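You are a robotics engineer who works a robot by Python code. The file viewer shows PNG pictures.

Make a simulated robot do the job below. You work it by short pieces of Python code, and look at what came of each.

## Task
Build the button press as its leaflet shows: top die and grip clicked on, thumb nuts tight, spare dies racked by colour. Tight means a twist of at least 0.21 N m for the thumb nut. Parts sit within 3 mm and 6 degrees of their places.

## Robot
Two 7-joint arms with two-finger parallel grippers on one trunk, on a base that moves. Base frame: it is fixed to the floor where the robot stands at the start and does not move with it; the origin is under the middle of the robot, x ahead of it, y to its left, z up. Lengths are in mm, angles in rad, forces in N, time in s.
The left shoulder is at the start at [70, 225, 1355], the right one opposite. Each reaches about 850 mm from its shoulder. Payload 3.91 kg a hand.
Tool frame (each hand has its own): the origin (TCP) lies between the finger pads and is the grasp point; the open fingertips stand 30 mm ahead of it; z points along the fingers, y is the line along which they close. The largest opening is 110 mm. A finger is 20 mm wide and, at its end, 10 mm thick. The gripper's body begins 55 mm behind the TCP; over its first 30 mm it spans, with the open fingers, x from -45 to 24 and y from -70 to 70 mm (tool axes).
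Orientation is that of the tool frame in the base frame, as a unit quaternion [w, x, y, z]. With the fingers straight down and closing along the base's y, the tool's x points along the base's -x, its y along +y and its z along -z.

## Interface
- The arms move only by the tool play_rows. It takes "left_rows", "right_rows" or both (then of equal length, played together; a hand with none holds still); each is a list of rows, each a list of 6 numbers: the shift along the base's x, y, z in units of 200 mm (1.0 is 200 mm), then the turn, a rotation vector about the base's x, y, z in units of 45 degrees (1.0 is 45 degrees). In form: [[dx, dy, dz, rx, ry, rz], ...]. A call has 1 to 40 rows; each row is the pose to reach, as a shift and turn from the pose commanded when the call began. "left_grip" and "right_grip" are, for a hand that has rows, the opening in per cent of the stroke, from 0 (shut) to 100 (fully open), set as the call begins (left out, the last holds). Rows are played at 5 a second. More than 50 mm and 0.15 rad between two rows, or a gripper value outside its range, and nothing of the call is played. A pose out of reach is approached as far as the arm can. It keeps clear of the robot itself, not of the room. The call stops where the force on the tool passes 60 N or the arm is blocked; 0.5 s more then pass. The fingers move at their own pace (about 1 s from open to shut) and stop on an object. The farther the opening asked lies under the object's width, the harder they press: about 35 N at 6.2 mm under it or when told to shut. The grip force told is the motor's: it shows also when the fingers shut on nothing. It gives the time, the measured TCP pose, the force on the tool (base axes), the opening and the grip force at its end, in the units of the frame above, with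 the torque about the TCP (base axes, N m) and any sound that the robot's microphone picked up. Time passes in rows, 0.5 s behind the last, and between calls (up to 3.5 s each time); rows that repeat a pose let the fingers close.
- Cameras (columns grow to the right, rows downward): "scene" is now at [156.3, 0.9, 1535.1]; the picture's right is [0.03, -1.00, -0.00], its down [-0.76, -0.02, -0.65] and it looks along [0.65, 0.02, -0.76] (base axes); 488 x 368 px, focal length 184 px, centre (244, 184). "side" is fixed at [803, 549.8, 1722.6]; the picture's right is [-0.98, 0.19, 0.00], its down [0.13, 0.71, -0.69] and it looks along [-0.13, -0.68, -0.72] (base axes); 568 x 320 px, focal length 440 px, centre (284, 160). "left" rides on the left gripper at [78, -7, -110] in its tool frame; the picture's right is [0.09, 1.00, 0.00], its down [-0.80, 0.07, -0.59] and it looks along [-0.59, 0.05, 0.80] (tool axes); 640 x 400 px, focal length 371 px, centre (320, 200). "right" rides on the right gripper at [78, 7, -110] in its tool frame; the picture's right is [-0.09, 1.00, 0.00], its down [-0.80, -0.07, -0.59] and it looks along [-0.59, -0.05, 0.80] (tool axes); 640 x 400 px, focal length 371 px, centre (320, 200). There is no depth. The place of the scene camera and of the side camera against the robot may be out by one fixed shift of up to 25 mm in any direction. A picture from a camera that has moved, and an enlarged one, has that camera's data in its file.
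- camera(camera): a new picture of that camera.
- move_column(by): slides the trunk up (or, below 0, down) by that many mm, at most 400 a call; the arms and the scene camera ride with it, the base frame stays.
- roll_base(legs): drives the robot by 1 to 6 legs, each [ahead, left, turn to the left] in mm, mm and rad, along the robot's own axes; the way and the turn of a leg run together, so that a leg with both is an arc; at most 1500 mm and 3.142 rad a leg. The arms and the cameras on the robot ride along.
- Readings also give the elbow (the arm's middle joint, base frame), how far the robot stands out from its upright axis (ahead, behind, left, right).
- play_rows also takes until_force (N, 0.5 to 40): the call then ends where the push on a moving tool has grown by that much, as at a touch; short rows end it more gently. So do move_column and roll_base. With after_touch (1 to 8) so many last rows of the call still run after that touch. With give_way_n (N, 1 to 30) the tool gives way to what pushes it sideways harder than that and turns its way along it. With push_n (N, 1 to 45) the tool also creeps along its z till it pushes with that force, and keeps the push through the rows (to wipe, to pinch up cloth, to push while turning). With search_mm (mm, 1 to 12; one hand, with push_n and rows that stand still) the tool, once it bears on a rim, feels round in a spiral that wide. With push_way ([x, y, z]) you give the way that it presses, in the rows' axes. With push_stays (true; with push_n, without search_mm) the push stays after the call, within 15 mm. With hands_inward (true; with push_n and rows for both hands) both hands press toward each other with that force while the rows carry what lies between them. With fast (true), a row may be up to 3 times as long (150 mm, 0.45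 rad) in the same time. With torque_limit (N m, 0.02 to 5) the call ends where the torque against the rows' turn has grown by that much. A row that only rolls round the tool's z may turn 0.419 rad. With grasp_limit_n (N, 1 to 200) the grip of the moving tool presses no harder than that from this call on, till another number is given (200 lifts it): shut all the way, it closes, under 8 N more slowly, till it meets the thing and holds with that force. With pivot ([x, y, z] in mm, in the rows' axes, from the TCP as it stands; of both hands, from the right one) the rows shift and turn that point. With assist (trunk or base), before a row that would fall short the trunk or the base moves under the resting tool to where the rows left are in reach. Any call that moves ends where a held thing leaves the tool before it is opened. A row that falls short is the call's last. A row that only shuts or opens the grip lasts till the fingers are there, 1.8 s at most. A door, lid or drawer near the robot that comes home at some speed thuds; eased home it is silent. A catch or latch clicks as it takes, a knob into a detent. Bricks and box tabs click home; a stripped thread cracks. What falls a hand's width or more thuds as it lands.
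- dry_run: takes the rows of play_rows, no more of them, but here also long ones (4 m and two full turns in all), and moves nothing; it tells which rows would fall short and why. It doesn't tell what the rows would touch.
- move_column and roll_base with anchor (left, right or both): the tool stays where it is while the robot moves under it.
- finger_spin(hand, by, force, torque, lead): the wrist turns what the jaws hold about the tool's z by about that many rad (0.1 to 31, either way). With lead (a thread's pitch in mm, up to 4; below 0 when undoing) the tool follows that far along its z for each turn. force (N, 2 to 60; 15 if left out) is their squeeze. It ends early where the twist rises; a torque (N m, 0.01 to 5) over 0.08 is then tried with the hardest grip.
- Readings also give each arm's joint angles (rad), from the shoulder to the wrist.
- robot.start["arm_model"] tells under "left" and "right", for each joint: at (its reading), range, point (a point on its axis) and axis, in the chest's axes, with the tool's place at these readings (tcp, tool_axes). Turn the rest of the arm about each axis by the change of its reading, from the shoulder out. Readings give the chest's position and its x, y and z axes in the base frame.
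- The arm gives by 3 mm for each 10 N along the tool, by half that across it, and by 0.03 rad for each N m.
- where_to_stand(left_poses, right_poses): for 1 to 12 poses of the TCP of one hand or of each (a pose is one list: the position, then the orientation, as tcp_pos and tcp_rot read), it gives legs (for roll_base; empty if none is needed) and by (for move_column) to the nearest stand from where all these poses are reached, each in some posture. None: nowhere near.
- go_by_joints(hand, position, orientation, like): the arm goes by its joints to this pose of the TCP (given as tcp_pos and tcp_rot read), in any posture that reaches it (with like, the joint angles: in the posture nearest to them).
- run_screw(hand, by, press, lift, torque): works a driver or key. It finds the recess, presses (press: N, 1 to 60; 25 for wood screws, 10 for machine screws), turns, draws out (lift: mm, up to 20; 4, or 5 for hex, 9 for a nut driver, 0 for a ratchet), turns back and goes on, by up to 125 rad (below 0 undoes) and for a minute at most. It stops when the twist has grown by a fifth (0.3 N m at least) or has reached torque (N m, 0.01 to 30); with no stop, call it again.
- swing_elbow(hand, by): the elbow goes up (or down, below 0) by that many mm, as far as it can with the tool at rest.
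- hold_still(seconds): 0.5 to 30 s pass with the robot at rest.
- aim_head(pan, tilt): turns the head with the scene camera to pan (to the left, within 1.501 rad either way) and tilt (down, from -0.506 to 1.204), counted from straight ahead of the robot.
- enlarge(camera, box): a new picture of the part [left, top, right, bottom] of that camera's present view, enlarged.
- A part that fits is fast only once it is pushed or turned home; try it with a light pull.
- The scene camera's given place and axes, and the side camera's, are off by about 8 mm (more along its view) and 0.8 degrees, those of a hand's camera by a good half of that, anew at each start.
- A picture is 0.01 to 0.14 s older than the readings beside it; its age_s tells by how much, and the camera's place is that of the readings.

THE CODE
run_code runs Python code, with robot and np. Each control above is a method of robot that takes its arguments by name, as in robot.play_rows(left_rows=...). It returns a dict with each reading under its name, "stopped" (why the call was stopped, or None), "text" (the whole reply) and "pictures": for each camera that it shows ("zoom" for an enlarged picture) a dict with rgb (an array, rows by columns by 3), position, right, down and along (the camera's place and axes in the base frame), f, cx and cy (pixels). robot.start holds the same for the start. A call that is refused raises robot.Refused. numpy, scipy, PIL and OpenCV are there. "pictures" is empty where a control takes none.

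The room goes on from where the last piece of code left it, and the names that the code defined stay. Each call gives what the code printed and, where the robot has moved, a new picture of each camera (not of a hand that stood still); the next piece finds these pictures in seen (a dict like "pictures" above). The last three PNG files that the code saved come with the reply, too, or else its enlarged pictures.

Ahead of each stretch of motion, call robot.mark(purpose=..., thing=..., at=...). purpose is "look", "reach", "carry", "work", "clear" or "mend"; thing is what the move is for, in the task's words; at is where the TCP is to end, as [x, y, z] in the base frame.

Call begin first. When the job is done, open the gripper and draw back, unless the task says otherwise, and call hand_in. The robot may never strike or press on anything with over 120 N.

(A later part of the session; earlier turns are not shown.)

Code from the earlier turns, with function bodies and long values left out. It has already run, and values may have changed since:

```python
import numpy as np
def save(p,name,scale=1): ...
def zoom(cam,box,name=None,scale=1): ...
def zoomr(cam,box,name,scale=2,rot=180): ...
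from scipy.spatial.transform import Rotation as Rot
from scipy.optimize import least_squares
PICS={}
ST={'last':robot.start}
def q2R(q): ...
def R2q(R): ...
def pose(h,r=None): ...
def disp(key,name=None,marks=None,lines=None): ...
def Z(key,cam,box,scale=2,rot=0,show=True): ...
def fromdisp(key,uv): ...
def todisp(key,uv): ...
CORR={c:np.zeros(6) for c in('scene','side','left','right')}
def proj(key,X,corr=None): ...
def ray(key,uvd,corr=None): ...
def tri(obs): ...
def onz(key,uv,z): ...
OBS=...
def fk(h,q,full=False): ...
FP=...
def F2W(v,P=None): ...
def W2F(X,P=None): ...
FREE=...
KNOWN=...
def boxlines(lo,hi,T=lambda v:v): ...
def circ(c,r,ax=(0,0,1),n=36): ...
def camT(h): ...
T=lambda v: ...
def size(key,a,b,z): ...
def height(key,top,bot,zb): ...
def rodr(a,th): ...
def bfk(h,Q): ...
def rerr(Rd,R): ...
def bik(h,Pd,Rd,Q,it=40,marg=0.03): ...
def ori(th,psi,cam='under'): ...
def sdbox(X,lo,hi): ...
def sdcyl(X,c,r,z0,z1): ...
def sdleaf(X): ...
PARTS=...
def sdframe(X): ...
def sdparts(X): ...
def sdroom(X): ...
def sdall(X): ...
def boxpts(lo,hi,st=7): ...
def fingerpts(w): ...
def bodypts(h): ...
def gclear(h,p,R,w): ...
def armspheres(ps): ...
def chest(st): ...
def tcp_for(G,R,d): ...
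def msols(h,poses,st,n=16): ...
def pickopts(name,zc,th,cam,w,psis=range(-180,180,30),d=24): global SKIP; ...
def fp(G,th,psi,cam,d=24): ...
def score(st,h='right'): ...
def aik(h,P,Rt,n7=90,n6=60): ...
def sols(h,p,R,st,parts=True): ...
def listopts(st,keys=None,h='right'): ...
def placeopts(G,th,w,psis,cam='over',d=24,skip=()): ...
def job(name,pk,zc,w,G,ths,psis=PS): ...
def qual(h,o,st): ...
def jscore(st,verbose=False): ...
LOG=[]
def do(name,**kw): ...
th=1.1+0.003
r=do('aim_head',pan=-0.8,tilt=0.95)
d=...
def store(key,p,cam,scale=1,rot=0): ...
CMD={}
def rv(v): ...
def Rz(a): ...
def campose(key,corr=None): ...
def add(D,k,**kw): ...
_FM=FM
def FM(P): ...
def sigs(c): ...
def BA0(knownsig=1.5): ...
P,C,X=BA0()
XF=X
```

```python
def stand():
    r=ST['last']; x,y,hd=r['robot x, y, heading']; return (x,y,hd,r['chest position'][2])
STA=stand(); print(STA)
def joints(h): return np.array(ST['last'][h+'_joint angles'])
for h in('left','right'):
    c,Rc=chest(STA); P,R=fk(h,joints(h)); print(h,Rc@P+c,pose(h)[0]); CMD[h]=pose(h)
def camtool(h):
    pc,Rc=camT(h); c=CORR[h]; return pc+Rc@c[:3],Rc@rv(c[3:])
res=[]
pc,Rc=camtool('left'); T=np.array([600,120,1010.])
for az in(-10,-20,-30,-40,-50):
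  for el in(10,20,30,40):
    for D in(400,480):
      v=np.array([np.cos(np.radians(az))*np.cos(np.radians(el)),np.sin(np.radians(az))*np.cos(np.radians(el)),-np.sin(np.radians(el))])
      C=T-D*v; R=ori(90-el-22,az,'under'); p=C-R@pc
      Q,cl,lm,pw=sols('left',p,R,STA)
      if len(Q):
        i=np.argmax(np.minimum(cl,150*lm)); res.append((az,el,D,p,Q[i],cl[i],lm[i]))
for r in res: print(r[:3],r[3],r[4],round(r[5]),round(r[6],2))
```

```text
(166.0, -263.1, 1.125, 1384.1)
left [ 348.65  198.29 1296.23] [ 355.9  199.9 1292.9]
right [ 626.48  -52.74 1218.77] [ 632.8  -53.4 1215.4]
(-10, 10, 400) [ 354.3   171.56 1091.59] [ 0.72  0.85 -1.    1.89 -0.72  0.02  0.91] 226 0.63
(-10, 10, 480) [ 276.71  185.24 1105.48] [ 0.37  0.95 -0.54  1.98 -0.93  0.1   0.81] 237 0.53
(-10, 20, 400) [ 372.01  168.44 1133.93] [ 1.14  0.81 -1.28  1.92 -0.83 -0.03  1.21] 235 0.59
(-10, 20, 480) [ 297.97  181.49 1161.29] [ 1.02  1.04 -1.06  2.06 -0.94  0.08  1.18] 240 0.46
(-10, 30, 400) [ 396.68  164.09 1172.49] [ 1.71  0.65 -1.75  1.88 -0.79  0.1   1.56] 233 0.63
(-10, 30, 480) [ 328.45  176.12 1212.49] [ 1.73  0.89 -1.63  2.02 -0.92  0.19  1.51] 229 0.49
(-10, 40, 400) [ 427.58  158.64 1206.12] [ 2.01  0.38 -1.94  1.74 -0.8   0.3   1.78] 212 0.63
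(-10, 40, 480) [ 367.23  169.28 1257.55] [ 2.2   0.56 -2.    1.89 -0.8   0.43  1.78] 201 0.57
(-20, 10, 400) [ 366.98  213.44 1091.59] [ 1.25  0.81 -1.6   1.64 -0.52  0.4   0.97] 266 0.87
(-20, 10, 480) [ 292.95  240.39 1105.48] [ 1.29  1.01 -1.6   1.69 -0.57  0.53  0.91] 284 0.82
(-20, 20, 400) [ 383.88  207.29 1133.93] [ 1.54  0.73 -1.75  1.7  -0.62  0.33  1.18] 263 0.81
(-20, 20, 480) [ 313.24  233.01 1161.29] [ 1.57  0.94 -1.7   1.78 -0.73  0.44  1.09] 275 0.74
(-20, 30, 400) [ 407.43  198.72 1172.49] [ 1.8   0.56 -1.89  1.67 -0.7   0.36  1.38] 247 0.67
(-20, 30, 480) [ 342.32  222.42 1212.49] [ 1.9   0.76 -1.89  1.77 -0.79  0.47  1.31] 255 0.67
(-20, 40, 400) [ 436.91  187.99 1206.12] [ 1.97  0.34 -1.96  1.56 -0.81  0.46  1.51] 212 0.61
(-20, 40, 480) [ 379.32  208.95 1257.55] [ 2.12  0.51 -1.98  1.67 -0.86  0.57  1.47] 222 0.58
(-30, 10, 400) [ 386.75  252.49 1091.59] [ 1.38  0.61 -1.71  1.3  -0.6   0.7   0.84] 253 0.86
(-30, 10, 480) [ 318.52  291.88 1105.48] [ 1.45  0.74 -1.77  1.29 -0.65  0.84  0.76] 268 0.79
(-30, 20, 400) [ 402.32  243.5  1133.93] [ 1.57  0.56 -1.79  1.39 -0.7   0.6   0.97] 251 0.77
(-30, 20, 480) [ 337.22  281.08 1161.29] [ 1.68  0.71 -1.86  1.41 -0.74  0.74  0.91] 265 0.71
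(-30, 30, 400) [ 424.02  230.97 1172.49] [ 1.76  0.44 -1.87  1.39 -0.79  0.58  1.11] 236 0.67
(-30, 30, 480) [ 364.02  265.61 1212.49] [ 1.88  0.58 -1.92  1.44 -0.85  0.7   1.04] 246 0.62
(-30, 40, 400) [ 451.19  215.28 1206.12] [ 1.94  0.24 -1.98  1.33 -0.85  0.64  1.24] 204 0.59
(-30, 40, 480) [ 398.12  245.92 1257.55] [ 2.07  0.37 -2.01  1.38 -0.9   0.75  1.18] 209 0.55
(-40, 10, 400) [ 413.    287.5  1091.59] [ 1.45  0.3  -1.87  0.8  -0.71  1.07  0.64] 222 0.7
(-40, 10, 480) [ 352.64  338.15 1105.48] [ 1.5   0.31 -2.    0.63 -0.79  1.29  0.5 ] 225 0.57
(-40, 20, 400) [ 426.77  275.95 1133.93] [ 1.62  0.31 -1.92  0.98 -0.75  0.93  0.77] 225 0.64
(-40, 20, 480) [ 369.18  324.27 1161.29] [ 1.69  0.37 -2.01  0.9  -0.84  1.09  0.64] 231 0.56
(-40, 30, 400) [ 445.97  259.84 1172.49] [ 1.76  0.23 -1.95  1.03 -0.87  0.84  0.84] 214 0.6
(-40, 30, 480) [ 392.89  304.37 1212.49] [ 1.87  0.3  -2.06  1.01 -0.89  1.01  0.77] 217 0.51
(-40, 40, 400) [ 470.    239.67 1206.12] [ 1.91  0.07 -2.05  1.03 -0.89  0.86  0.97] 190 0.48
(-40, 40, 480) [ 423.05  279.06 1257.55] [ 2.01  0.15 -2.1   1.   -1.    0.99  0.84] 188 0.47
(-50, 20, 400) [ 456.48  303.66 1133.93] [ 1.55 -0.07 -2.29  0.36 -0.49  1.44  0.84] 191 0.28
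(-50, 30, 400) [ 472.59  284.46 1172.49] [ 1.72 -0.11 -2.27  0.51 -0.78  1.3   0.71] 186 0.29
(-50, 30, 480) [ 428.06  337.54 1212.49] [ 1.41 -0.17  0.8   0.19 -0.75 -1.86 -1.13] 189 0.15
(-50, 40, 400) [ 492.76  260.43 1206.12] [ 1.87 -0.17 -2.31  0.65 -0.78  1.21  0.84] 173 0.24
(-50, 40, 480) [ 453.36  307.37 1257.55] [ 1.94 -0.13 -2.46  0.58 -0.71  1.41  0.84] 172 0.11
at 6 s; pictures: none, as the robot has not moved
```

```python
from scipy.ndimage import gaussian_filter1d, map_coordinates, gaussian_filter
def rlog(R): return Rot.from_matrix(R).as_rotvec()
def path(wps,blend=0.8,vp=44.,vr=0.135,n=None,slow_end=1.0):
    # dense polyline in (pos,quat), corners rounded, eased in and out; returns list of poses (without the first)
    P=[wps[0][0]];Qn=[Rot.from_matrix(wps[0][1]).as_quat()]
    for (p0,R0),(p1,R1) in zip(wps[:-1],wps[1:]):
        w=rlog(R1@R0.T); L=max(np.linalg.norm(p1-p0)/vp,np.linalg.norm(w)/vr,0.05); m=int(np.ceil(L*20))
        for t in np.arange(1,m+1)/m:
            P.append(p0+(p1-p0)*t); q=Rot.from_matrix(rv(w*t)@R0).as_quat(); Qn.append(q if q@Qn[-1]>0 else -q)
    X=np.c_[np.array(P),np.array(Qn)]
    if blend>0 and len(wps)>2:
        k=min(int(blend*20*4)+1,len(X)-1); Xp=np.r_[2*X[0]-X[k:0:-1],X,2*X[-1]-X[-2:-k-2:-1]]
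        Xs=gaussian_filter1d(Xp,blend*20,axis=0,mode='nearest')[k:-k]; Xs[0]=X[0]; Xs[-1]=X[-1]; X=Xs
    X[:,3:]/=np.linalg.norm(X[:,3:],axis=1,keepdims=True)
    ds=np.maximum(np.linalg.norm(np.diff(X[:,:3],axis=0),axis=1)/vp,2*np.linalg.norm(np.diff(X[:,3:],axis=0),axis=1)/vr); s=np.r_[0,np.cumsum(ds)]
    def prof(N):
        i=np.arange(N); return np.minimum(1,np.minimum((i+1)/2.2,(N-i)/(2.2*slow_end)))
    if n is None:
        n=1
        while prof(n).sum()<s[-1]: n+=1
    u=np.cumsum(prof(n)); u=u/u[-1]*s[-1]
    Y=np.stack([np.interp(u,s,X[:,j]) for j in range(7)],1)
    return [(y[:3],Rot.from_quat(y[3:]).as_matrix()) for y in Y]
def torows(h,poses):
    p0,R0=CMD[h]; rows=[]; prev=np.zeros(3)
    for p,R in poses:
        w=rlog(R@R0.T); a=np.linalg.norm(w)
        if a>1e-6:
            w2=w*(1-2*np.pi/a)
            if np.linalg.norm(w2-prev)<np.linalg.norm(w-prev): w=w2
        prev=w; rows.append([float(v) for v in np.r_[(p-p0)/200,w/(np.pi/4)]])
    return rows
def simik(h,poses,q0=None,st=None,k=0.0):
    st=st or STA; c,Rc=chest(st); q=(joints(h) if q0 is None else np.array(q0))[None].copy(); out=[];errs=[]
    for p,R in poses:
        q,err,ps=bik(h,(p-c)@Rc,Rc.T@R,q,it=8,marg=0.005); out.append(q[0]); errs.append(err[0])
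    return np.array(out),np.array(errs)
def armclear(h,Q,st=None):
    c,Rc=chest(st or STA); _,_,ps,_=bfk(h,np.atleast_2d(Q)); pw=ps@Rc.T+c; S,r=armspheres(pw); return (sdall(S).min(-1)-r).min(1),pw[:,3]
def check(h,poses,w,q0=None,dry=True,held=None,verbose=False):
    Q,e=simik(h,poses,q0); ac,el=armclear(h,Q); g=[gclear(h,p,R,w) for p,R in poses]; b=np.array([x[0] for x in g]); f=np.array([x[1] for x in g])
    print(h,len(poses),'rows; ikerr',round(e.max(),1),'arm',round(ac.min()),'@',ac.argmin(),'body[leaf,frame,parts,room]',b.min(0).round(),'fing',f.min(0).round(),'qend',Q[-1],'elbow',el[-1].round())
    if held is not None: print('  held',np.array([sdall(held@R.T+p).min(0) for p,R in poses]).min(0).round())
    if verbose:
        for i in range(len(Q)): print(i,poses[i][0].round(),Q[i],round(e[i],1),round(ac[i]),el[i].round(),b[i].round(),f[i].round())
    if dry and q0 is None: print('  dry:',robot.dry_run(**{h+'_rows':torows(h,poses)})['text'])
    return Q
def play(right=None,left=None,quiet=False,**kw):
    d={'right':right,'left':left}; args={h+'_rows':torows(h,v) for h,v in d.items() if v is not None}
    r=do('play_rows',**args,**kw)
    for h,v in d.items():
        if v is None: continue
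        pm,Rm=pose(h); p,R=v[-1]; F=np.array(r[h+'_ft_force'])
        if r['stopped'] or 'push_n' in kw or np.linalg.norm(pm-p)>6: CMD[h]=(pm,Rm); tag='reset'
        elif np.linalg.norm(F)<2.5: CMD[h]=(p+0.25*(pm-p),rv(0.25*rlog(Rm@R.T))@R); tag=''
        else: CMD[h]=(p,R); tag='loaded'
        if not quiet: print(h,'t',r['t'],'pos',pm,'err',pm-p,np.degrees(rlog(Rm@R.T)),tag,'F',F,'M',r[h+'_moment'],'w',r[h+'_gripper_width'],'gf',r[h+'_gripper_force'],'\n  q',joints(h),'elbow',r[h+'_elbow'],'chest z',r['chest position'][2])
    std=('t:','left_','right_','trunk travel','robot x','stands out','chest ','head pan')
    extra=[l for l in r['text'].split('\n') if not l.startswith(std) or 'mean' in l]
    if extra or r['stopped']: print('  >>',r['stopped'],extra)
    return r
def obs_pose(az,el,D,T=(600,120,1010.)):
    pc,Rc=camtool('left'); v=np.array([np.cos(np.radians(az))*np.cos(np.radians(el)),np.sin(np.radians(az))*np.cos(np.radians(el)),-np.sin(np.radians(el))])
    R=ori(90-el-22,az,'under'); return np.array(T)-D*v-R@pc,R
PARTS['holder'][:2]=XF['holdertop'][:2]
R1=ori(45,0,'over'); hov=(tcp_for((957,-174,900+75),R1,24),R1)
pr=path([CMD['right'],(np.array([790,-110,1170.]),rv(0.6*rlog(R1@CMD['right'][1].T))@CMD['right'][1]),hov])
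Q=check('right',pr,52,verbose=True)
OBSL=obs_pose(-30,26,490); pl=path([CMD['left'],OBSL],n=len(pr)); print(OBSL[0]); check('left',pl,110)
```

```text
right 17 rows; ikerr 0.0 arm 63 @ 9 body[leaf,frame,parts,room] [ 56. 208.  42.  97.] fing [ 40. 185.   5.  61.] qend [-1.09  2.27 -0.2   1.55 -0.33 -0.45  0.2 ] elbow [ 684. -238. 1456.]
0 [ 640.  -56. 1213.] [-0.36  2.16  0.39  2.1  -1.29  0.45  2.33] 0.0 94 [ 652. -335. 1541.] [ 69. 208. 370. 333.] [ 60. 185. 298. 312.]
1 [ 656.  -62. 1209.] [-0.37  2.19  0.36  2.07 -1.29  0.44  2.19] 0.0 84 [ 649. -326. 1547.] [ 67. 211. 360. 320.] [ 52. 193. 292. 308.]
2 [ 672.  -68. 1204.] [-0.39  2.23  0.33  2.03 -1.29  0.42  2.04] 0.0 74 [ 646. -317. 1553.] [ 66. 212. 350. 307.] [ 43. 198. 282. 302.]
3 [ 689.  -74. 1199.] [-0.41  2.27  0.3   2.01 -1.29  0.39  1.89] 0.0 64 [ 643. -309. 1558.] [ 61. 213. 339. 296.] [ 40. 204. 273. 294.]
4 [ 705.  -80. 1194.] [-0.43  2.3   0.26  1.99 -1.28  0.36  1.75] 0.0 64 [ 641. -301. 1562.] [ 56. 215. 328. 281.] [ 44. 212. 265. 285.]
5 [ 722.  -86. 1190.] [-0.45  2.32  0.23  1.97 -1.27  0.31  1.62] 0.0 69 [ 639. -295. 1565.] [ 65. 219. 318. 266.] [ 55. 222. 251. 267.]
6 [ 739.  -92. 1185.] [-0.46  2.34  0.19  1.96 -1.25  0.26  1.49] 0.0 66 [ 637. -290. 1567.] [ 71. 225. 307. 252.] [ 69. 235. 236. 249.]
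7 [ 755.  -98. 1180.] [-0.47  2.36  0.15  1.96 -1.22  0.2   1.37] 0.0 65 [ 636. -286. 1568.] [ 78. 233. 297. 239.] [ 84. 249. 222. 232.]
8 [ 772. -104. 1174.] [-0.48  2.37  0.1   1.95 -1.19  0.13  1.24] 0.0 69 [ 636. -283. 1568.] [ 89. 242. 287. 227.] [ 99. 264. 208. 215.]
9 [ 791. -111. 1164.] [-0.49  2.37  0.05  1.95 -1.14  0.05  1.12] 0.0 63 [ 637. -281. 1566.] [ 87. 248. 270. 214.] [111. 278. 190. 197.]
10 [ 812. -120. 1143.] [-0.54  2.36 -0.01  1.93 -1.07 -0.06  0.99] 0.0 72 [ 643. -277. 1557.] [ 91. 252. 243. 199.] [119. 284. 161. 176.]
11 [ 836. -130. 1115.] [-0.61  2.34 -0.06  1.89 -0.96 -0.17  0.85] 0.0 83 [ 651. -271. 1544.] [ 98. 254. 209. 182.] [131. 285. 126. 154.]
12 [ 860. -140. 1087.] [-0.69  2.31 -0.11  1.84 -0.85 -0.26  0.7 ] 0.0 94 [ 660. -265. 1529.] [104. 257. 173. 165.] [152. 288.  90. 133.]
13 [ 884. -150. 1059.] [-0.78  2.3  -0.15  1.77 -0.71 -0.34  0.55] 0.0 96 [ 668. -258. 1511.] [ 97. 262. 134. 144.] [181. 296.  54. 112.]
14 [ 908. -160. 1031.] [-0.9   2.28 -0.18  1.69 -0.55 -0.4   0.39] 0.0 96 [ 675. -251. 1490.] [ 95. 266.  92. 124.] [213. 292.  20.  91.]
15 [ 929. -169. 1005.] [-1.02  2.27 -0.2   1.6  -0.41 -0.44  0.26] 0.0 97 [ 681. -243. 1468.] [109. 271.  57. 106.] [237. 291.   5.  72.]
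16 [ 940. -174.  992.] [-1.09  2.27 -0.2   1.55 -0.33 -0.45  0.2 ] 0.0 96 [ 684. -238. 1456.] [119. 272.  42.  97.] [243. 292.   5.  61.]
  dry: every row is in reach
[ 344.59  276.83 1197.05]
left 17 rows; ikerr 0.0 arm 365 @ 0 body[leaf,frame,parts,room] [321. 268. 617. 375.] fing [295. 204. 552. 306.] qend [ 1.94  0.63 -2.13  1.48 -0.58  0.79  1.13] elbow [ -51.  182. 1466.]
  dry: every row is in reach
at 6 s; pictures: scene, side
```

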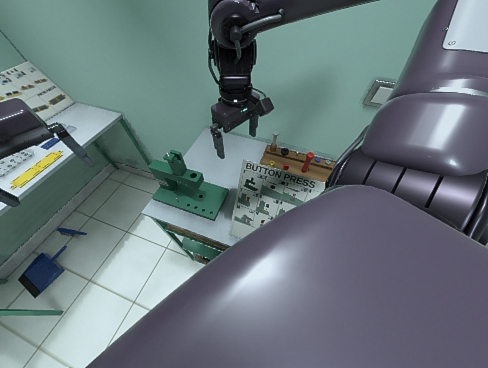

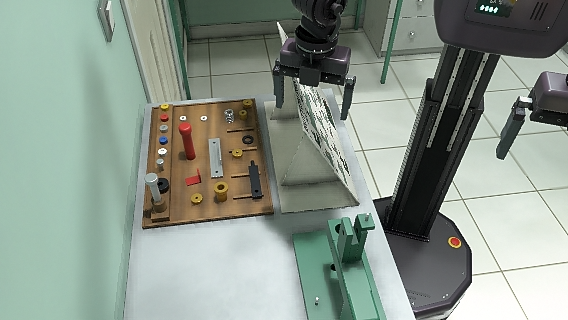

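```python
R1=ori(45,5,'over'); hov=(tcp_for((950,-176,1015),R1,24),R1)
pr=path([CMD['right'],(np.array([790,-110,1175.]),rv(0.6*rlog(R1@CMD['right'][1].T))@CMD['right'][1]),hov])
Q=check('right',pr,52,dry=False); pl=path([CMD['left'],OBSL],n=len(pr))
robot.mark(purpose='reach',thing='die holder',at=hov[0].tolist())
r=play(right=pr,left=pl,right_grip=46)
Z('r5','right',[130,0,510,250],2.4,180)
Z('l5','left',[180,10,460,250],2.4,180)
```

```text
right 18 rows; ikerr 0.0 arm 62 @ 4 body[leaf,frame,parts,room] [ 58. 208.  72. 103.] fing [ 41. 185.  17.  65.] qend [-0.81  2.21 -0.36  1.68 -0.28 -0.47 -0.01] elbow [ 678. -279. 1491.]
right t 10.4 pos [ 930.9 -177.4 1031.1] err [-2.19  0.08 -0.87] [-0.07  0.14 -0.06]  F [ 0.  -0.3  0.3] M [0.01, 0.02, 0.0] w 50.6 gf 0.0 
  q [-0.77  2.19 -0.36  1.71 -0.3  -0.49 -0.03] elbow [679.3, -292.9, 1490.5] chest z 1384.3
left t 10.4 pos [ 342.7  275.5 1197.9] err [-1.89 -1.33  0.85] [-0.14 -0.16  0.18]  F [ 0.1  0.  -0.5] M [0.0, 0.02, -0.02] w 110.2 gf 0.1 
  q [ 1.96  0.66 -2.14  1.52 -0.57  0.78  1.13] elbow [-59.4, 180.6, 1469.5] chest z 1384.3
  >> None ["left joints allow a turn about the tool's z of: [4.363, -2.269]", "right joints allow a turn about the tool's z of: [3.491, -3.316]"]
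at 10 s; pictures: scene, right, left, side, r5.png, l5.png
```

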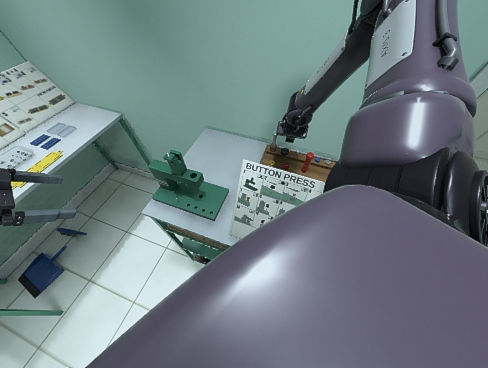

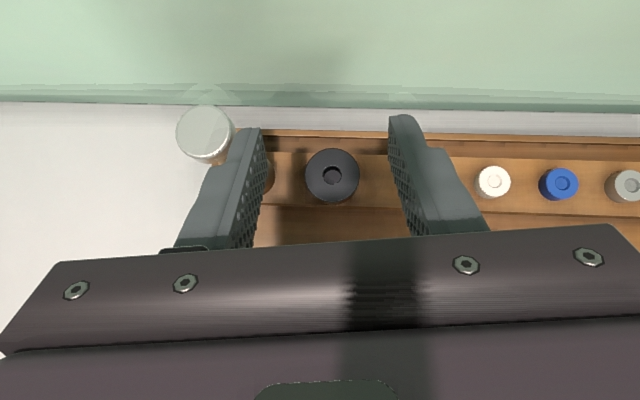

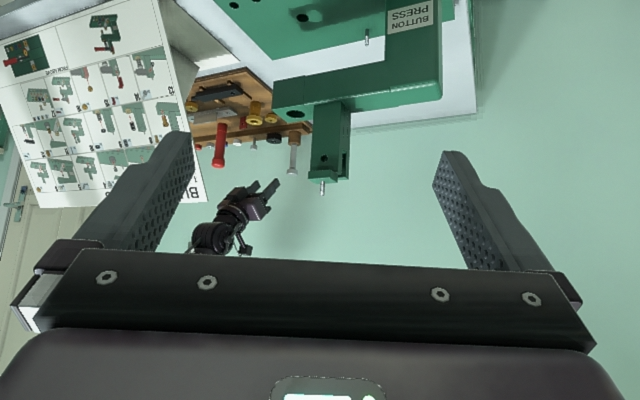

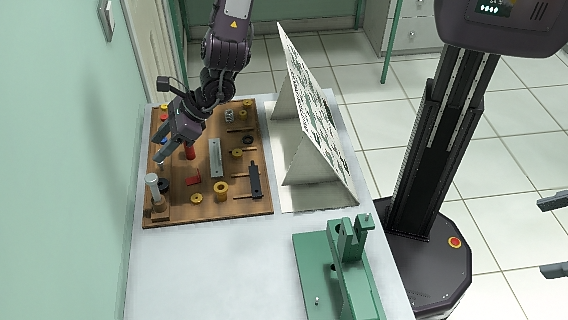

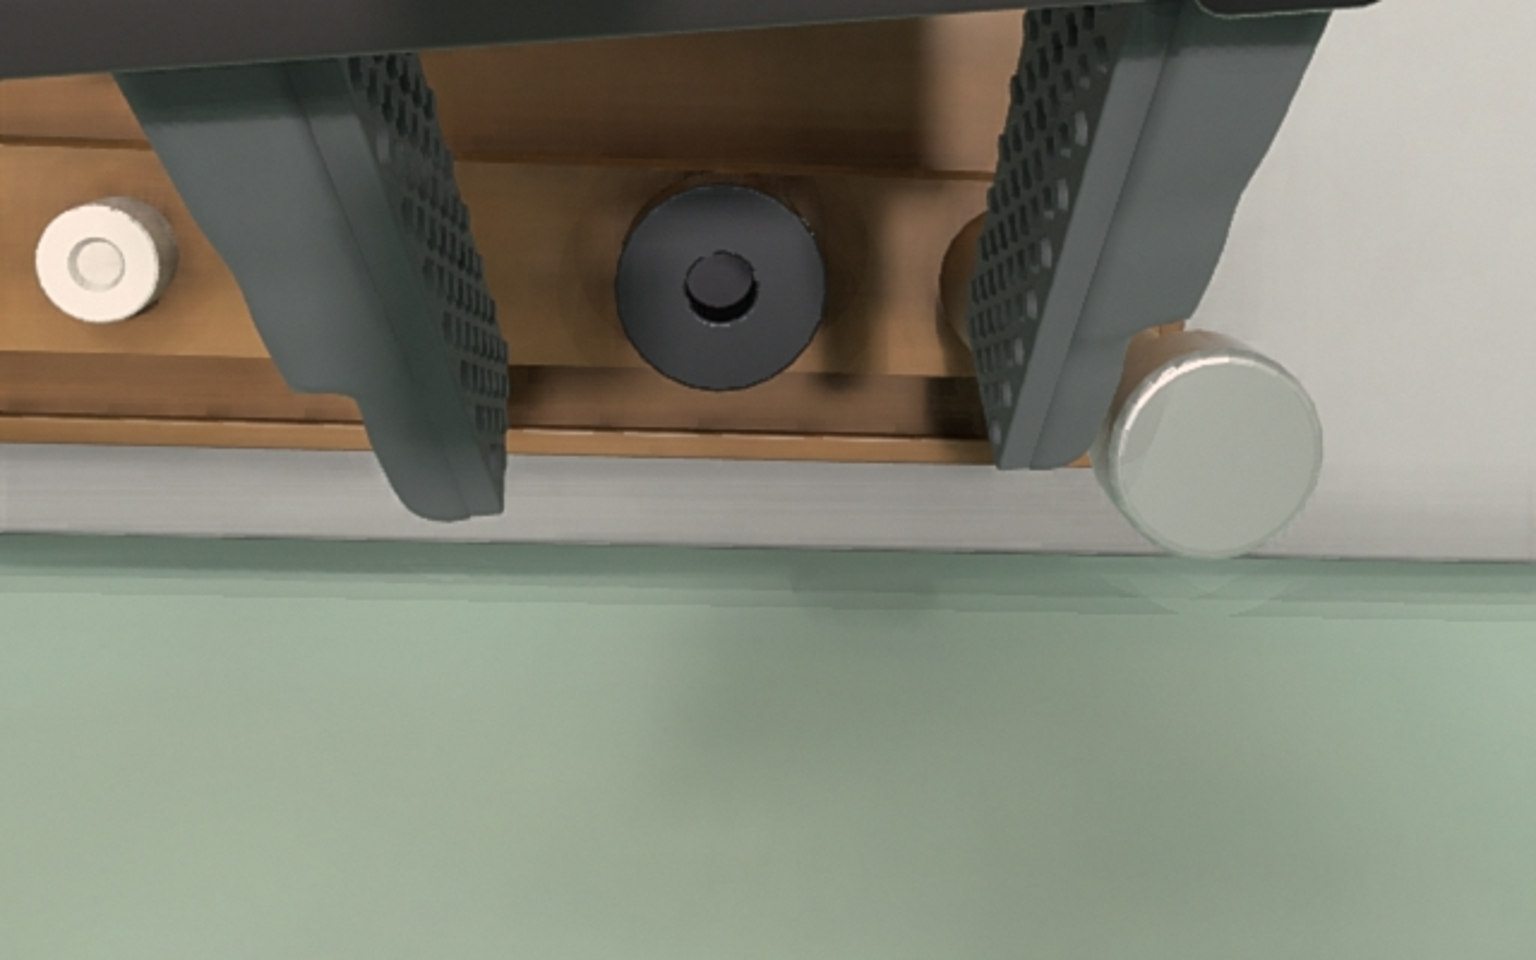

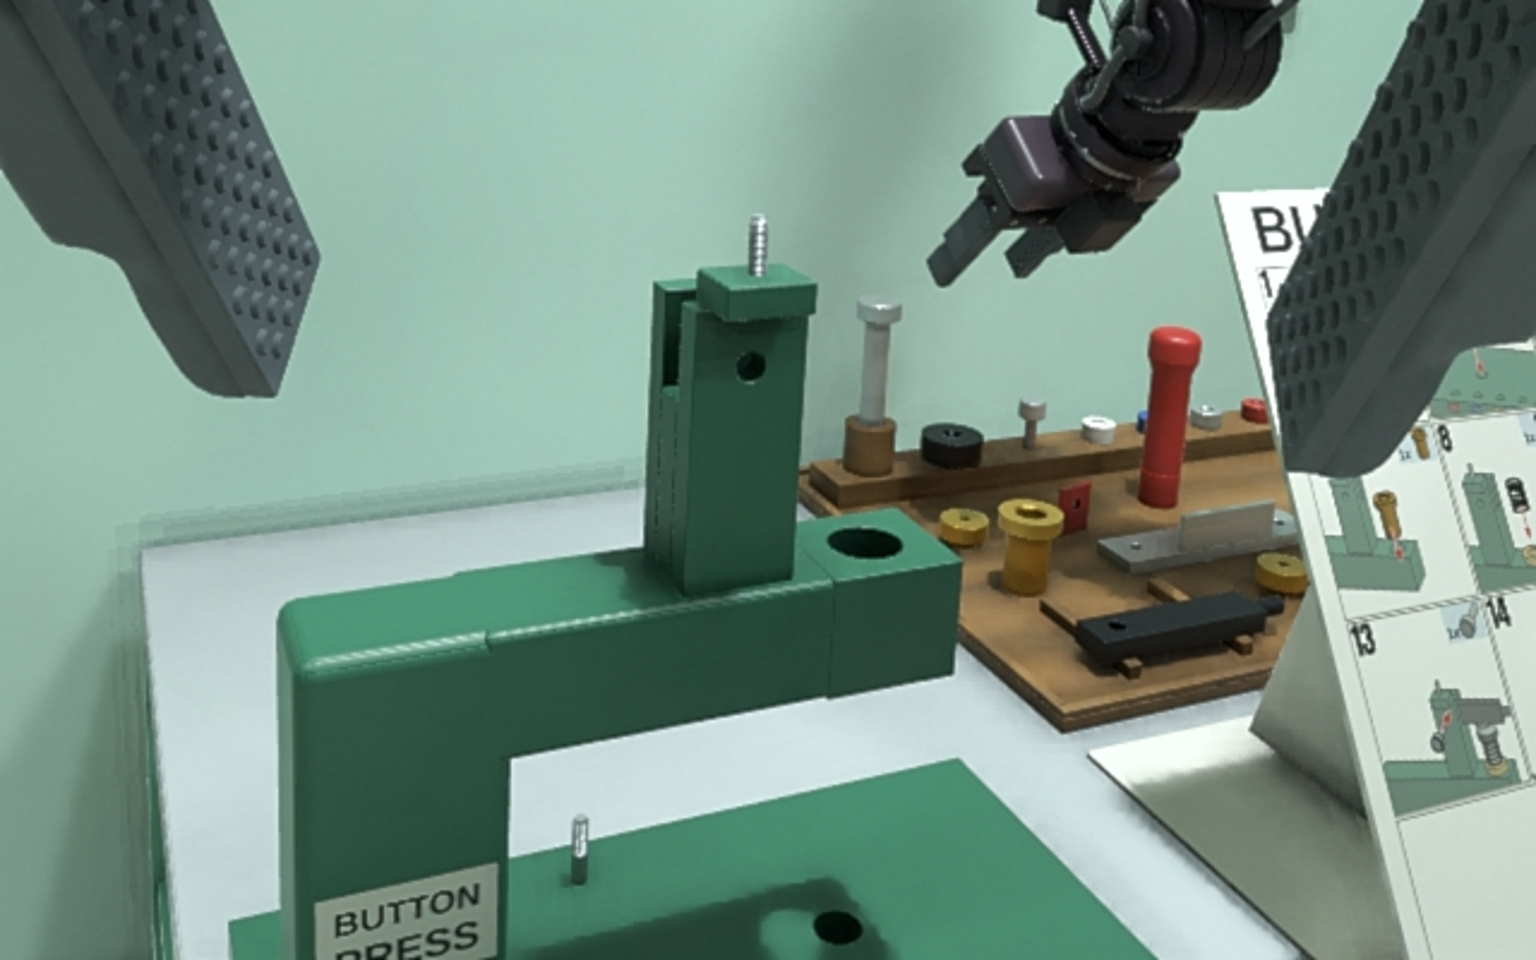

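```python
Z('l6','left',[295,135,365,200],2,180)
Z('l7','left',[190,90,320,180],2.4,180)
Z('r6','right',[460,140,640,230],2,0)
```

```text
at 10 s; pictures: l6.png, l7.png, r6.png
```

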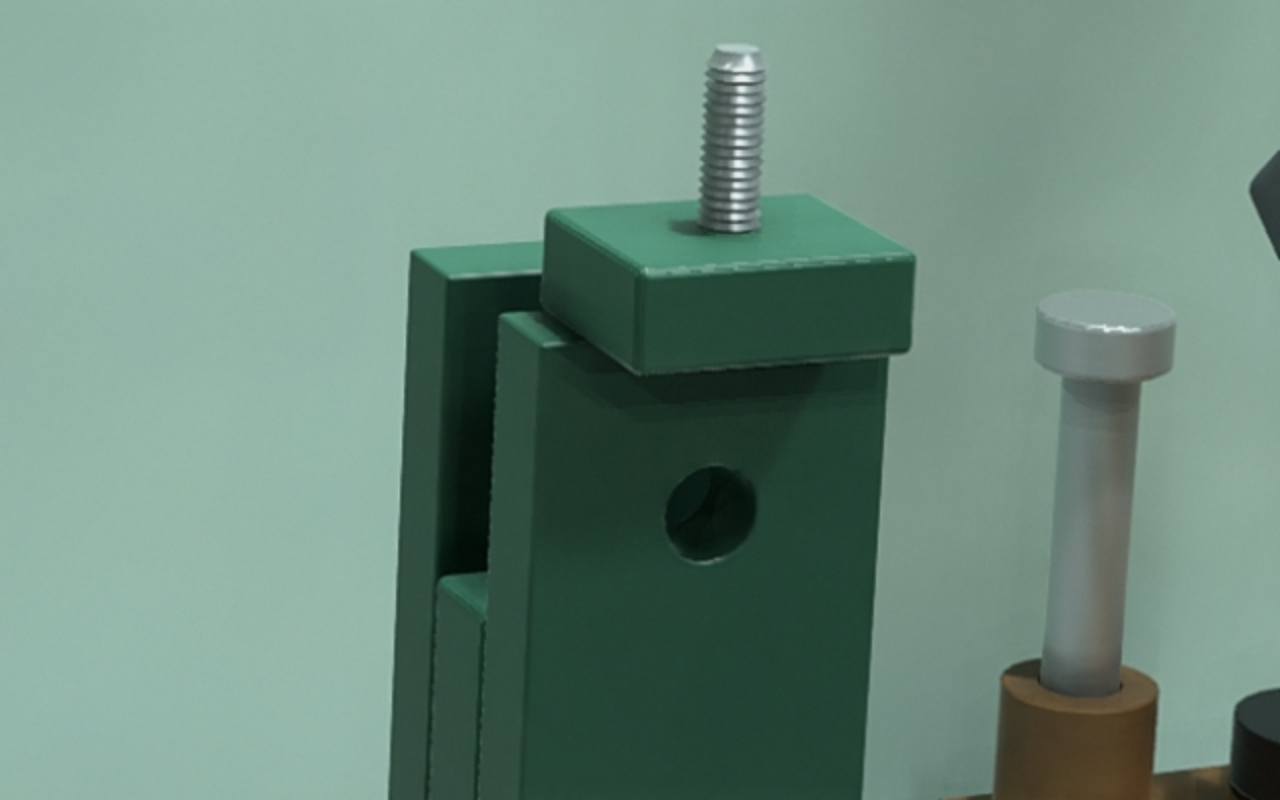

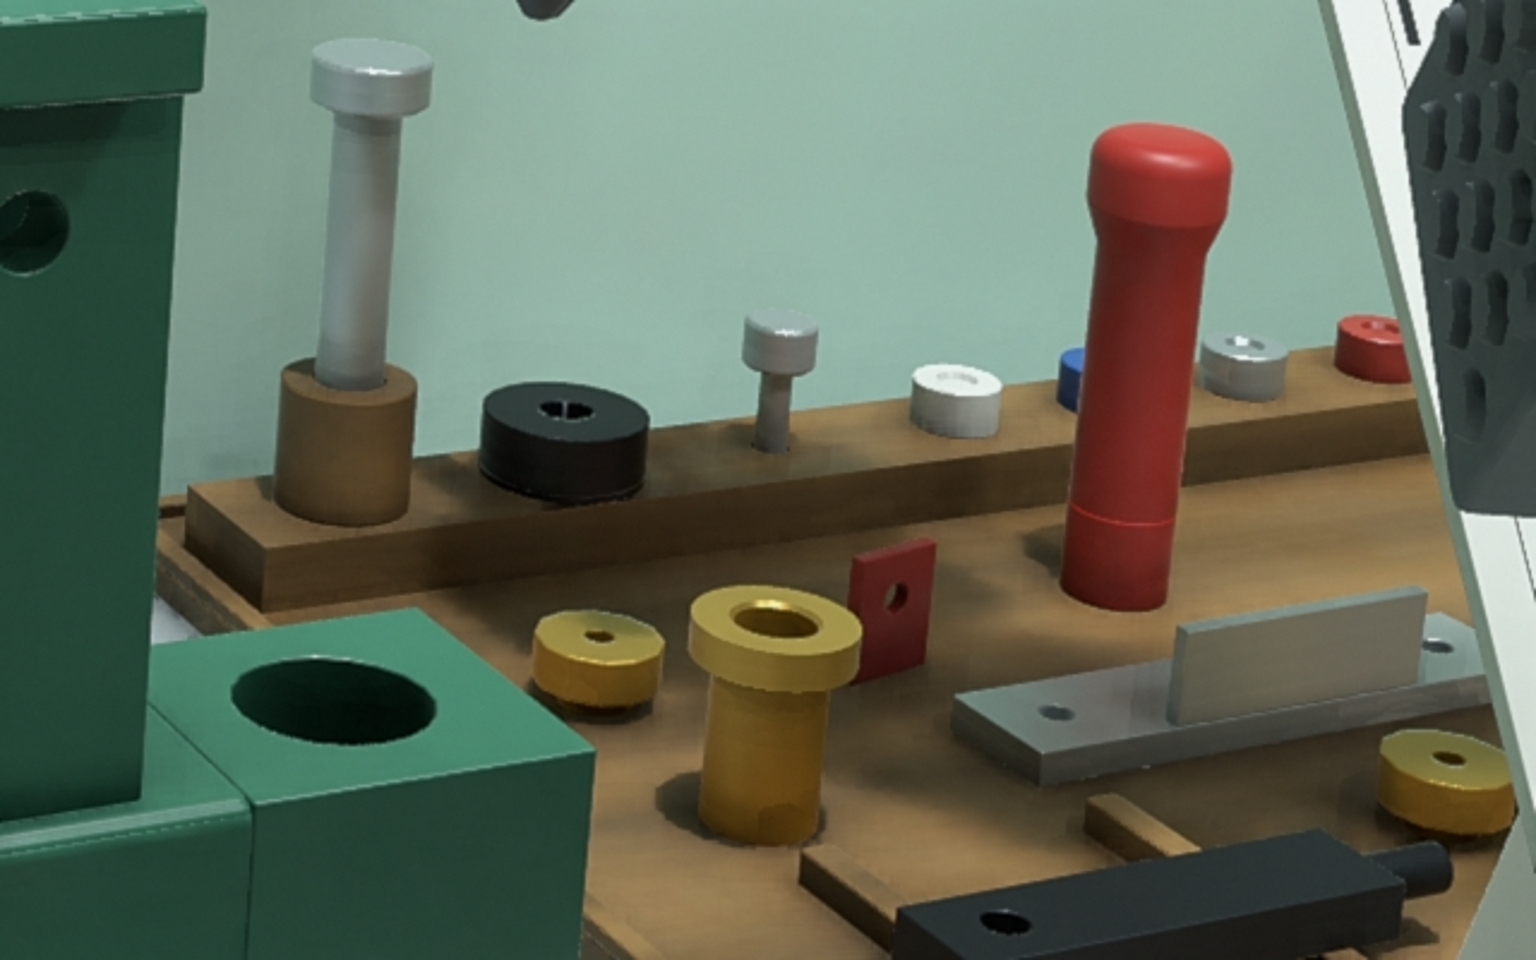

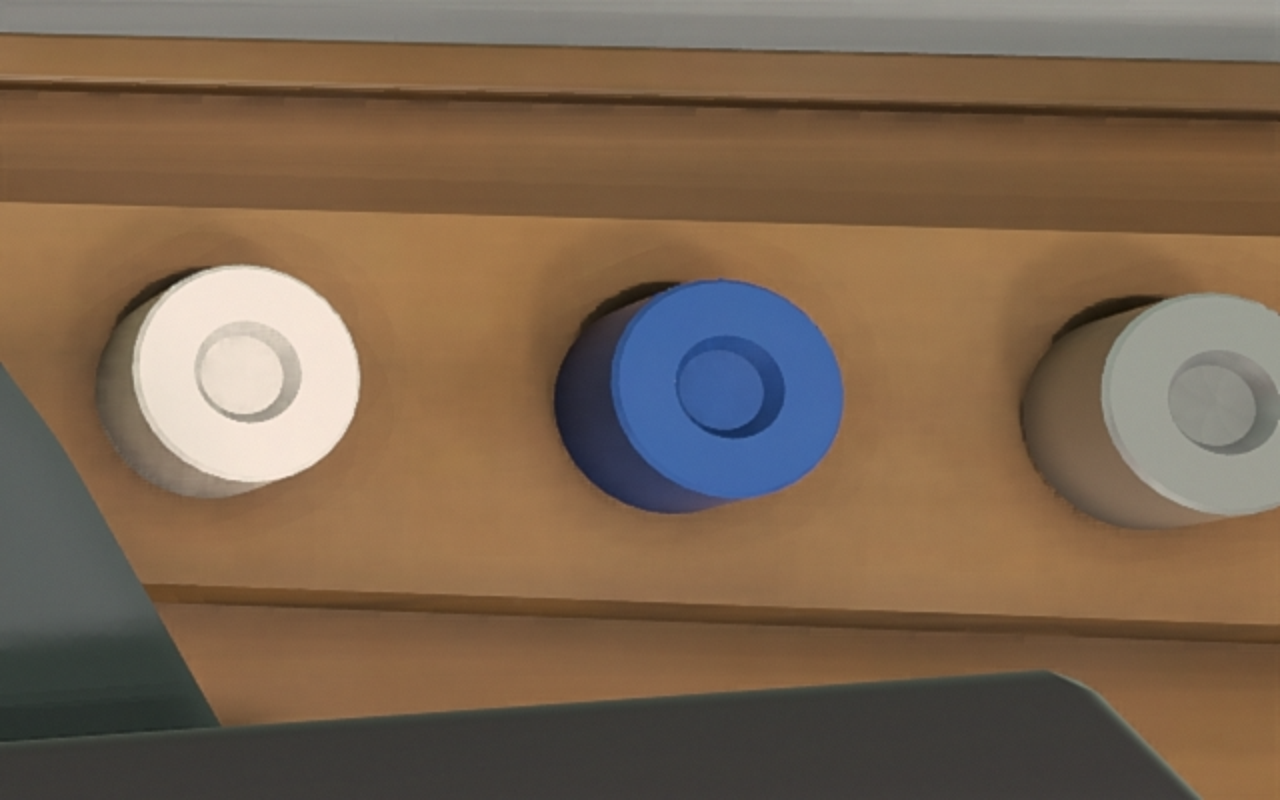

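```python
add(OBS,'l5',baseBR=(959,758),baseBL=(229,921),hole=(838,928),armhole=(864.5,543),armFRlow=(953,674),studB=(581,817),towFR=(792,581),towFL=(685,596),towBL=(644,553))
add(OBS,'l6',studT=(737,48),forkBL=(411,249)); add(OBS,'l7',armBR=(415,608),armFR=(595,751),armhole=(334,700))
add(FREE,'l6',capFL=(639,270),capFR=(916,254),capBL=(546,210),capBR=(810,194))
add(FREE,'l7',ramtop=(372,54),holdertop=(567,410),pintop=(782,321),grey=(1244,344),red=(1378,326),nut1=(599,636),bush=(776,619),leverhole=(1005,922),rackTF=(268,547),rackBF=(263,612),keepD=(852,558))
add(FREE,'l5',leafTL=(1219,192)); add(FREE,'r5',holdertop=(720.5,288),ramtop=(1217,456)); add(FREE,'r6',blue=(730,387),grey=(1224,402))
FREE['white']=[('r6',(248,371)),('l7',(957,378)),('d2',(259,643))]; FREE['nut2']=[('l7',(1450,758)),('d2',(1101,655))]
FREE['fh1']=[('l7',(1056,713)),('d1',(832,153))]; FREE['fh2']=[('l7',(1437,646)),('d2',(842,544))]
FREE['pinhole']=[('l6',(711,515)),('s0',(511,201))]
FREE['fenceC']=[('l7',(1041,752)),('d1',(902,197))]; FREE['fenceClow']=[('l7',(1039,784)),('d1',(904,216))]; FREE['wallT']=[('l7',(1185,630)),('d2',(920,738))]
FREE['levA']=[('l7',(897,908)),('d1',(1220,423))]; FREE['levB']=[('l7',(1320,829)),('d1',(1177,91))]; FREE['levC']=[('l7',(1404,879)),('d1',(1277,81))]
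FREE['keepHole']=[('l7',(896,596)),('r4',(1251,929))]; FREE['keepE']=[('l7',(935,541)),('d1',(632,116))]
P,C,X=BA0(); FP.update(P); CORR.update(C); XF=X
print({k:round(float(v),4 if k=='yaw' else 1) for k,v in FP.items()})
for c in C: print(c,C[c][:3],np.degrees(C[c][3:]))
for k in X: print(k,X[k],W2F(X[k]) if ('cap' in k or 'pinh' in k) else '')
```

```text
armhole l7 [-2.25  0.37]
armBR r3 [-0.42  2.12]
armBR l3 [0.13 2.7 ]
armBR l7 [2.1 0.8]
armFR r3 [2.62 0.21]
armFR l3 [2.65 0.49]
armBL l3 [-3.05  0.47]
towBR s0 [0.28 2.62]
towBL l5 [0.74 2.26]
towFL l3 [ 3.91 -3.71]
keepD l7 [-4.27 -0.17]
known l2 [-0.28  1.32]
known d4 [ 1.75 -0.7 ]
known s4 [-1.58 -0.24]
known s4 [-0.69 -1.41]
{'x0': 601.2, 'y0': 103.9, 'z0': 883.4, 'yaw': -0.028, 'hw': 74.3, 'bR': -93.8, 'bL': 189.1, 'ht': 140.6, 'hb': 100.9, 'aw': 22.2, 'ra': -53.9, 'rb0': 28.4, 'rdb': 33.9, 'sa': 54.1, 'sb': 75.1, 'sh': 24.9, 'fw': 17.1, 'fb0': 35.1, 'fb1': 70.4, 'fh': 227.0, 'ta': -18.1, 'tb': 52.9, 'th': 254.0, 'bt': 19.9}
scene [ 2.45 15.15 15.2 ] [0.02 0.21 0.01]
side [ 4.58  7.12 11.13] [-0.29  0.08 -0.8 ]
left [-0.16 -3.19 -8.03] [ 0.03 -0.04  0.37]
right [-1.98  4.85  4.34] [ 0.16 -0.09  0.3 ]
('left', 0) [-0.45  0.14 -1.47] [-0.   -0.03  0.08]
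('left', 3) [-0.02 -0.89 -0.12] [ 0.1  -0.02  0.03]
('left', 4) [0.47 0.4  1.03] [-0.09  0.05 -0.09]
('right', 0) [ 2.24 -0.1   0.34] [-0.05  0.08 -0.  ]
('right', 3) [-0.2   0.19  0.2 ] [ 0.05 -0.05  0.04]
('right', 4) [-1.45  0.1  -0.36] [ 0.01 -0.03 -0.01]
('scene', 0) [0.04 0.19 0.19] [0.   0.02 0.  ]
ramtop [ 962.19 -115.72  991.35] 
holdertop [ 960.96 -175.54  900.29] 
yellow [ 952.49 -472.42  897.57] 
red [ 953.58 -426.32  897.57] 
grey [ 955.3  -381.16  896.85] 
blue [ 956.33 -335.14  897.34] 
pintop [ 959.07 -235.06  916.61] 
leafTL [ 642.04  -66.34 1124.21] 
leafTR [ 623.41 -484.61 1124.38] 
leafFL [492.77 -61.58 866.15] 
leafFR [ 470.26 -473.46  873.42] 
nut1 [ 878.9  -131.78  883.33] 
washer1 [ 905.55 -439.08  874.38] 
trayFL [702.1  -68.94 870.39] 
bush [ 818.2  -130.99  911.96] 
capFR [ 572.52  143.93 1120.23] [-29.79  39.26 236.88]
capFL [ 573.57  171.08 1120.15] [-29.5   66.43 236.79]
capBL [ 596.48  170.36 1120.12] [ -6.59  66.35 236.76]
capBR [ 595.52  143.34 1120.12] [ -6.79  39.31 236.76]
bscr1 [218.3  -67.03 259.76] 
bscr2 [ 156.18 -165.51  259.83] 
tabFR [ 443.85 -520.61  860.11] 
trayBL [1005.97  -77.21  871.83] 
leverhole [ 735.3  -124.47  888.08] 
keepA [ 901.11 -184.44  872.4 ] 
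keepB [ 905.79 -207.47  871.71] 
keepC [ 866.   -190.69  869.5 ] 
keepD [ 865.56 -190.06  898.42] 
rackTF [943.8  -85.37 883.91] 
rackBF [943.72 -85.84 868.76] 
white [ 957.75 -289.87  896.63] 
nut2 [ 767.13 -266.66  883.45] 
fh1 [ 825.74 -213.59  876.02] 
fh2 [ 824.26 -321.28  876.34] 
pinhole [ 585.36  157.08 1092.75] [-17.33  52.76 209.39]
fenceC [ 810.75 -196.97  876.34] 
fenceClow [ 810.9  -197.53  869.03] 
wallT [ 810.64 -232.59  898.44] 
levA [ 747.42 -109.28  887.58] 
levB [ 744.58 -209.12  887.74] 
levC [ 721.17 -207.69  888.63] 
keepHole [ 867.68 -202.25  887.15] 
keepE [ 869.22 -212.83  897.98]
at 10 s; pictures: none, as the robot has not moved
```

```python
def camT(h):
    s=1 if h=='left' else -1; a=np.radians(36.42); Rc=np.array([[0,1,0],[-np.cos(a),0,-np.sin(a)],[-np.sin(a),0,np.cos(a)]]).T
    Y=Rz(np.radians(-5*s)); return Y@np.array([78,0,-110.]),Y@Rc
def fuse(d):
    if d['cam'] not in('left','right') or 'tool' in d: return
    U,_,Vt=np.linalg.svd(np.array([d['right'],d['down'],d['along']],float).T); Rr=U@Vt; pc,Rc=camT(d['cam'])
    R1=Rr@Rc.T; p2,R2=d['tcp']; R=rv(0.5*rlog(R1@R2.T))@R2; p1=np.array(d['position'])-R@pc
    d['dif']=np.r_[(p1-p2)@R,np.degrees(rlog(R1@R2.T))@R]; p=(p1+p2)/2
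    d['tool']=(p,R); d['position']=p+R@pc; d['_R']=R@Rc
for k,d in PICS.items(): fuse(d)
for k in('l0','l3','l5','r2','r3','r5'): print(k,PICS[k]['dif'])
_store=store
def store(*a,**k):
    d=_store(*a,**k); fuse(d); return d
def tproj(key,v,corr=None):
    d=PICS[key]; pc,Rc=camT(d['cam']); c=(corr or CORR)[d['cam']]; x=(np.array(v,float)-pc-Rc@c[:3])@(Rc@rv(c[3:]))
    return np.stack([d['cx']+d['f']*x[...,0]/x[...,2], d['cy']+d['f']*x[...,1]/x[...,2]],-1)
TIPS=[('l2',(231,125),[9.5,-55.1,30]),('l2',(251,267),[-9.5,-55.1,30]),('l2',(1206,197),[9.5,55.1,30]),('l2',(1161,322),[-9.5,55.1,30]),
('r2',(228,209),[9.5,-55,30]),('r2',(276,356),[-9.5,-55,30]),('r2',(1281,117),[9.5,55,30]),('r2',(1261,273),[-9.5,55,30]),
('r5',(503,513),[9.5,25.3,30]),('r5',(998,468),[9.5,-25.3,30])]
KNOWN=KNOWN[8:]
def sigs(c):
    if isinstance(c,tuple): return np.array([.7]*3+[.0015]*3)*(3 if c[0]=='scene' else 1)
    return np.array([15]*3+[.012]*3) if c in('scene','side') else np.array([4]*3+[.008]*3)
def BA0():
    keys=list(FP); used={k for D in(OBS,FREE) for o in D.values() for k,_ in o}
    cams=['scene','side','left','right']+sorted({PICS[k]['stop'] for k in used if PICS[k]['cam']!='side'}); fk_=list(FREE)
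    x0=np.concatenate([[FP[k] for k in keys]]+[CORR.get(c,np.zeros(6)) for c in cams]+[tri(FREE[k])[0] for k in fk_])
    def unp(x):
        P=dict(zip(keys,x)); n=len(keys); C={c:x[n+6*i:n+6*i+6] for i,c in enumerate(cams)}; n+=6*len(cams)
        return P,C,{k:x[n+3*i:n+3*i+3] for i,k in enumerate(fk_)}
    G={}
    for D,t,sg in((OBS,0,.25),(FREE,1,.4)):
        for n,o in D.items():
            for k,uv in o: G.setdefault(k,[]).append((t,n,fromdisp(k,uv),sg))
    for k,uv,W in KNOWN: G[k]=G.get(k,[])+[(2,W,fromdisp(k,uv),1.5)]
    def res(x,v=False):
        P,C,X=unp(x); m=FM(P); r=[]; o=np.array([P['x0'],P['y0'],P['z0']]); Ry=Rz(P['yaw'])
        for k,L in G.items():
            d=PICS[k]; W=np.array([o+Ry@m[n] if t==0 else X[n] if t==1 else n for t,n,_,_ in L])
            s=np.hypot(1.5/d['scale'],np.array([l[3] for l in L])*d['f']/np.linalg.norm(W-d['position'],axis=1))
            e=(proj(k,W,C)-np.array([l[2] for l in L]))/s[:,None]; r.append(e.ravel())
            if v:
                for l,ee in zip(L,e):
                    if abs(ee).max()>2.5: print(k,l[1],ee)
        for k,uv,vv in TIPS:
            r.append((tproj(k,vv,C)-fromdisp(k,uv))/PICS[k]['f']*160/np.array([0.3,0.6]))
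            if v: print('tip',k,r[-1],end='; ')
        for c in cams: r.append(C[c]/sigs(c))
        r.append((x[:len(keys)]-x0[:len(keys)])/100)
        return np.concatenate(r)
    s=least_squares(res,x0,loss='soft_l1',x_scale='jac',max_nfev=25); res(s.x,True); P,C,X=unp(s.x)
    FP.update(P); CORR.update(C); XF.update(X)
    print('\n',{k:round(float(v),4 if k=='yaw' else 1) for k,v in FP.items()})
    for c in C: print(c,C[c][:3],np.degrees(C[c][3:]))
OBS['towFL']=[o for o in OBS['towFL'] if o[0]!='l3']; FREE['keepD']=[o for o in FREE['keepD'] if o[0]!='l7']
BA0()
for k in('holdertop','ramtop','grey','rackTF','rackBF','nut1','pintop'): print(k,XF[k])
```

```text
l0 [-0.65  1.94  1.36 -0.05 -0.06 -0.14]
l3 [-1.6  -0.17 -1.21 -0.05 -0.04  0.07]
l5 [ 1.06  1.47  1.27  0.06 -0.03  0.04]
r2 [ 1.02 -2.89  0.02  0.07  0.02  0.06]
r3 [ 0.82 -0.3   0.73 -0.04 -0.02 -0.09]
r5 [ 0.22  2.05 -1.05 -0.01 -0.05  0.06]
s0 towBR [0.35 2.56]
r3 armFR [2.86 0.3 ]
l3 armBR [0.43 2.63]
l3 armFR [2.97 0.44]
l3 armBL [-2.7   0.43]
tip l2 [0.37 0.07]; tip l2 [0.31 0.7 ]; tip l2 [-0.57 -0.27]; tip l2 [0.12 1.81]; tip r2 [-0.25 -0.72]; tip r2 [0.52 0.16]; tip r2 [ 0.62 -0.7 ]; tip r2 [-0.74  0.77]; tip r5 [-1.88 -0.19]; tip r5 [ 1.74 -0.7 ]; 
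 {'x0': 601.3, 'y0': 104.5, 'z0': 882.3, 'yaw': -0.0275, 'hw': 74.4, 'bR': -93.8, 'bL': 189.6, 'ht': 140.9, 'hb': 101.1, 'aw': 22.3, 'ra': -54.0, 'rb0': 28.6, 'rdb': 33.9, 'sa': 54.2, 'sb': 75.4, 'sh': 25.0, 'fw': 17.2, 'fb0': 35.2, 'fb1': 70.5, 'fh': 227.6, 'ta': -18.0, 'tb': 52.9, 'th': 254.6, 'bt': 20.0}
scene [ 2.53 14.92 14.71] [-0.03  0.16  0.01]
side [4.09 7.25 9.35] [-0.34  0.08 -0.88]
left [ 0.93 -2.74 -7.74] [0.01 0.02 0.36]
right [-2.45  3.64  5.3 ] [ 0.15 -0.05  0.31]
('left', 0) [-0.21 -0.34 -0.66] [0.02 0.   0.04]
('left', 3) [-0.59 -0.3  -0.51] [ 0.04 -0.06  0.04]
('left', 4) [ 0.31 -0.56  0.19] [-0.01  0.03 -0.08]
('right', 0) [0.15 0.32 0.13] [-0.04  0.02 -0.01]
('right', 3) [-0.04  0.69 -0.22] [ 0.02 -0.02  0.01]
('right', 4) [-0.51  0.4  -0.16] [-0.02 -0.02 -0.  ]
('scene', 0) [0.05 0.21 0.21] [-0.    0.02  0.  ]
holdertop [ 962.18 -175.21  898.55]
ramtop [ 963.38 -115.32  989.89]
grey [ 956.64 -381.27  894.98]
rackTF [944.81 -84.81 882.27]
rackBF [944.72 -85.25 867.08]
nut1 [ 879.77 -131.36  881.73]
pintop [ 960.28 -234.82  914.92]
at 10 s; pictures: none, as the robot has not moved
```

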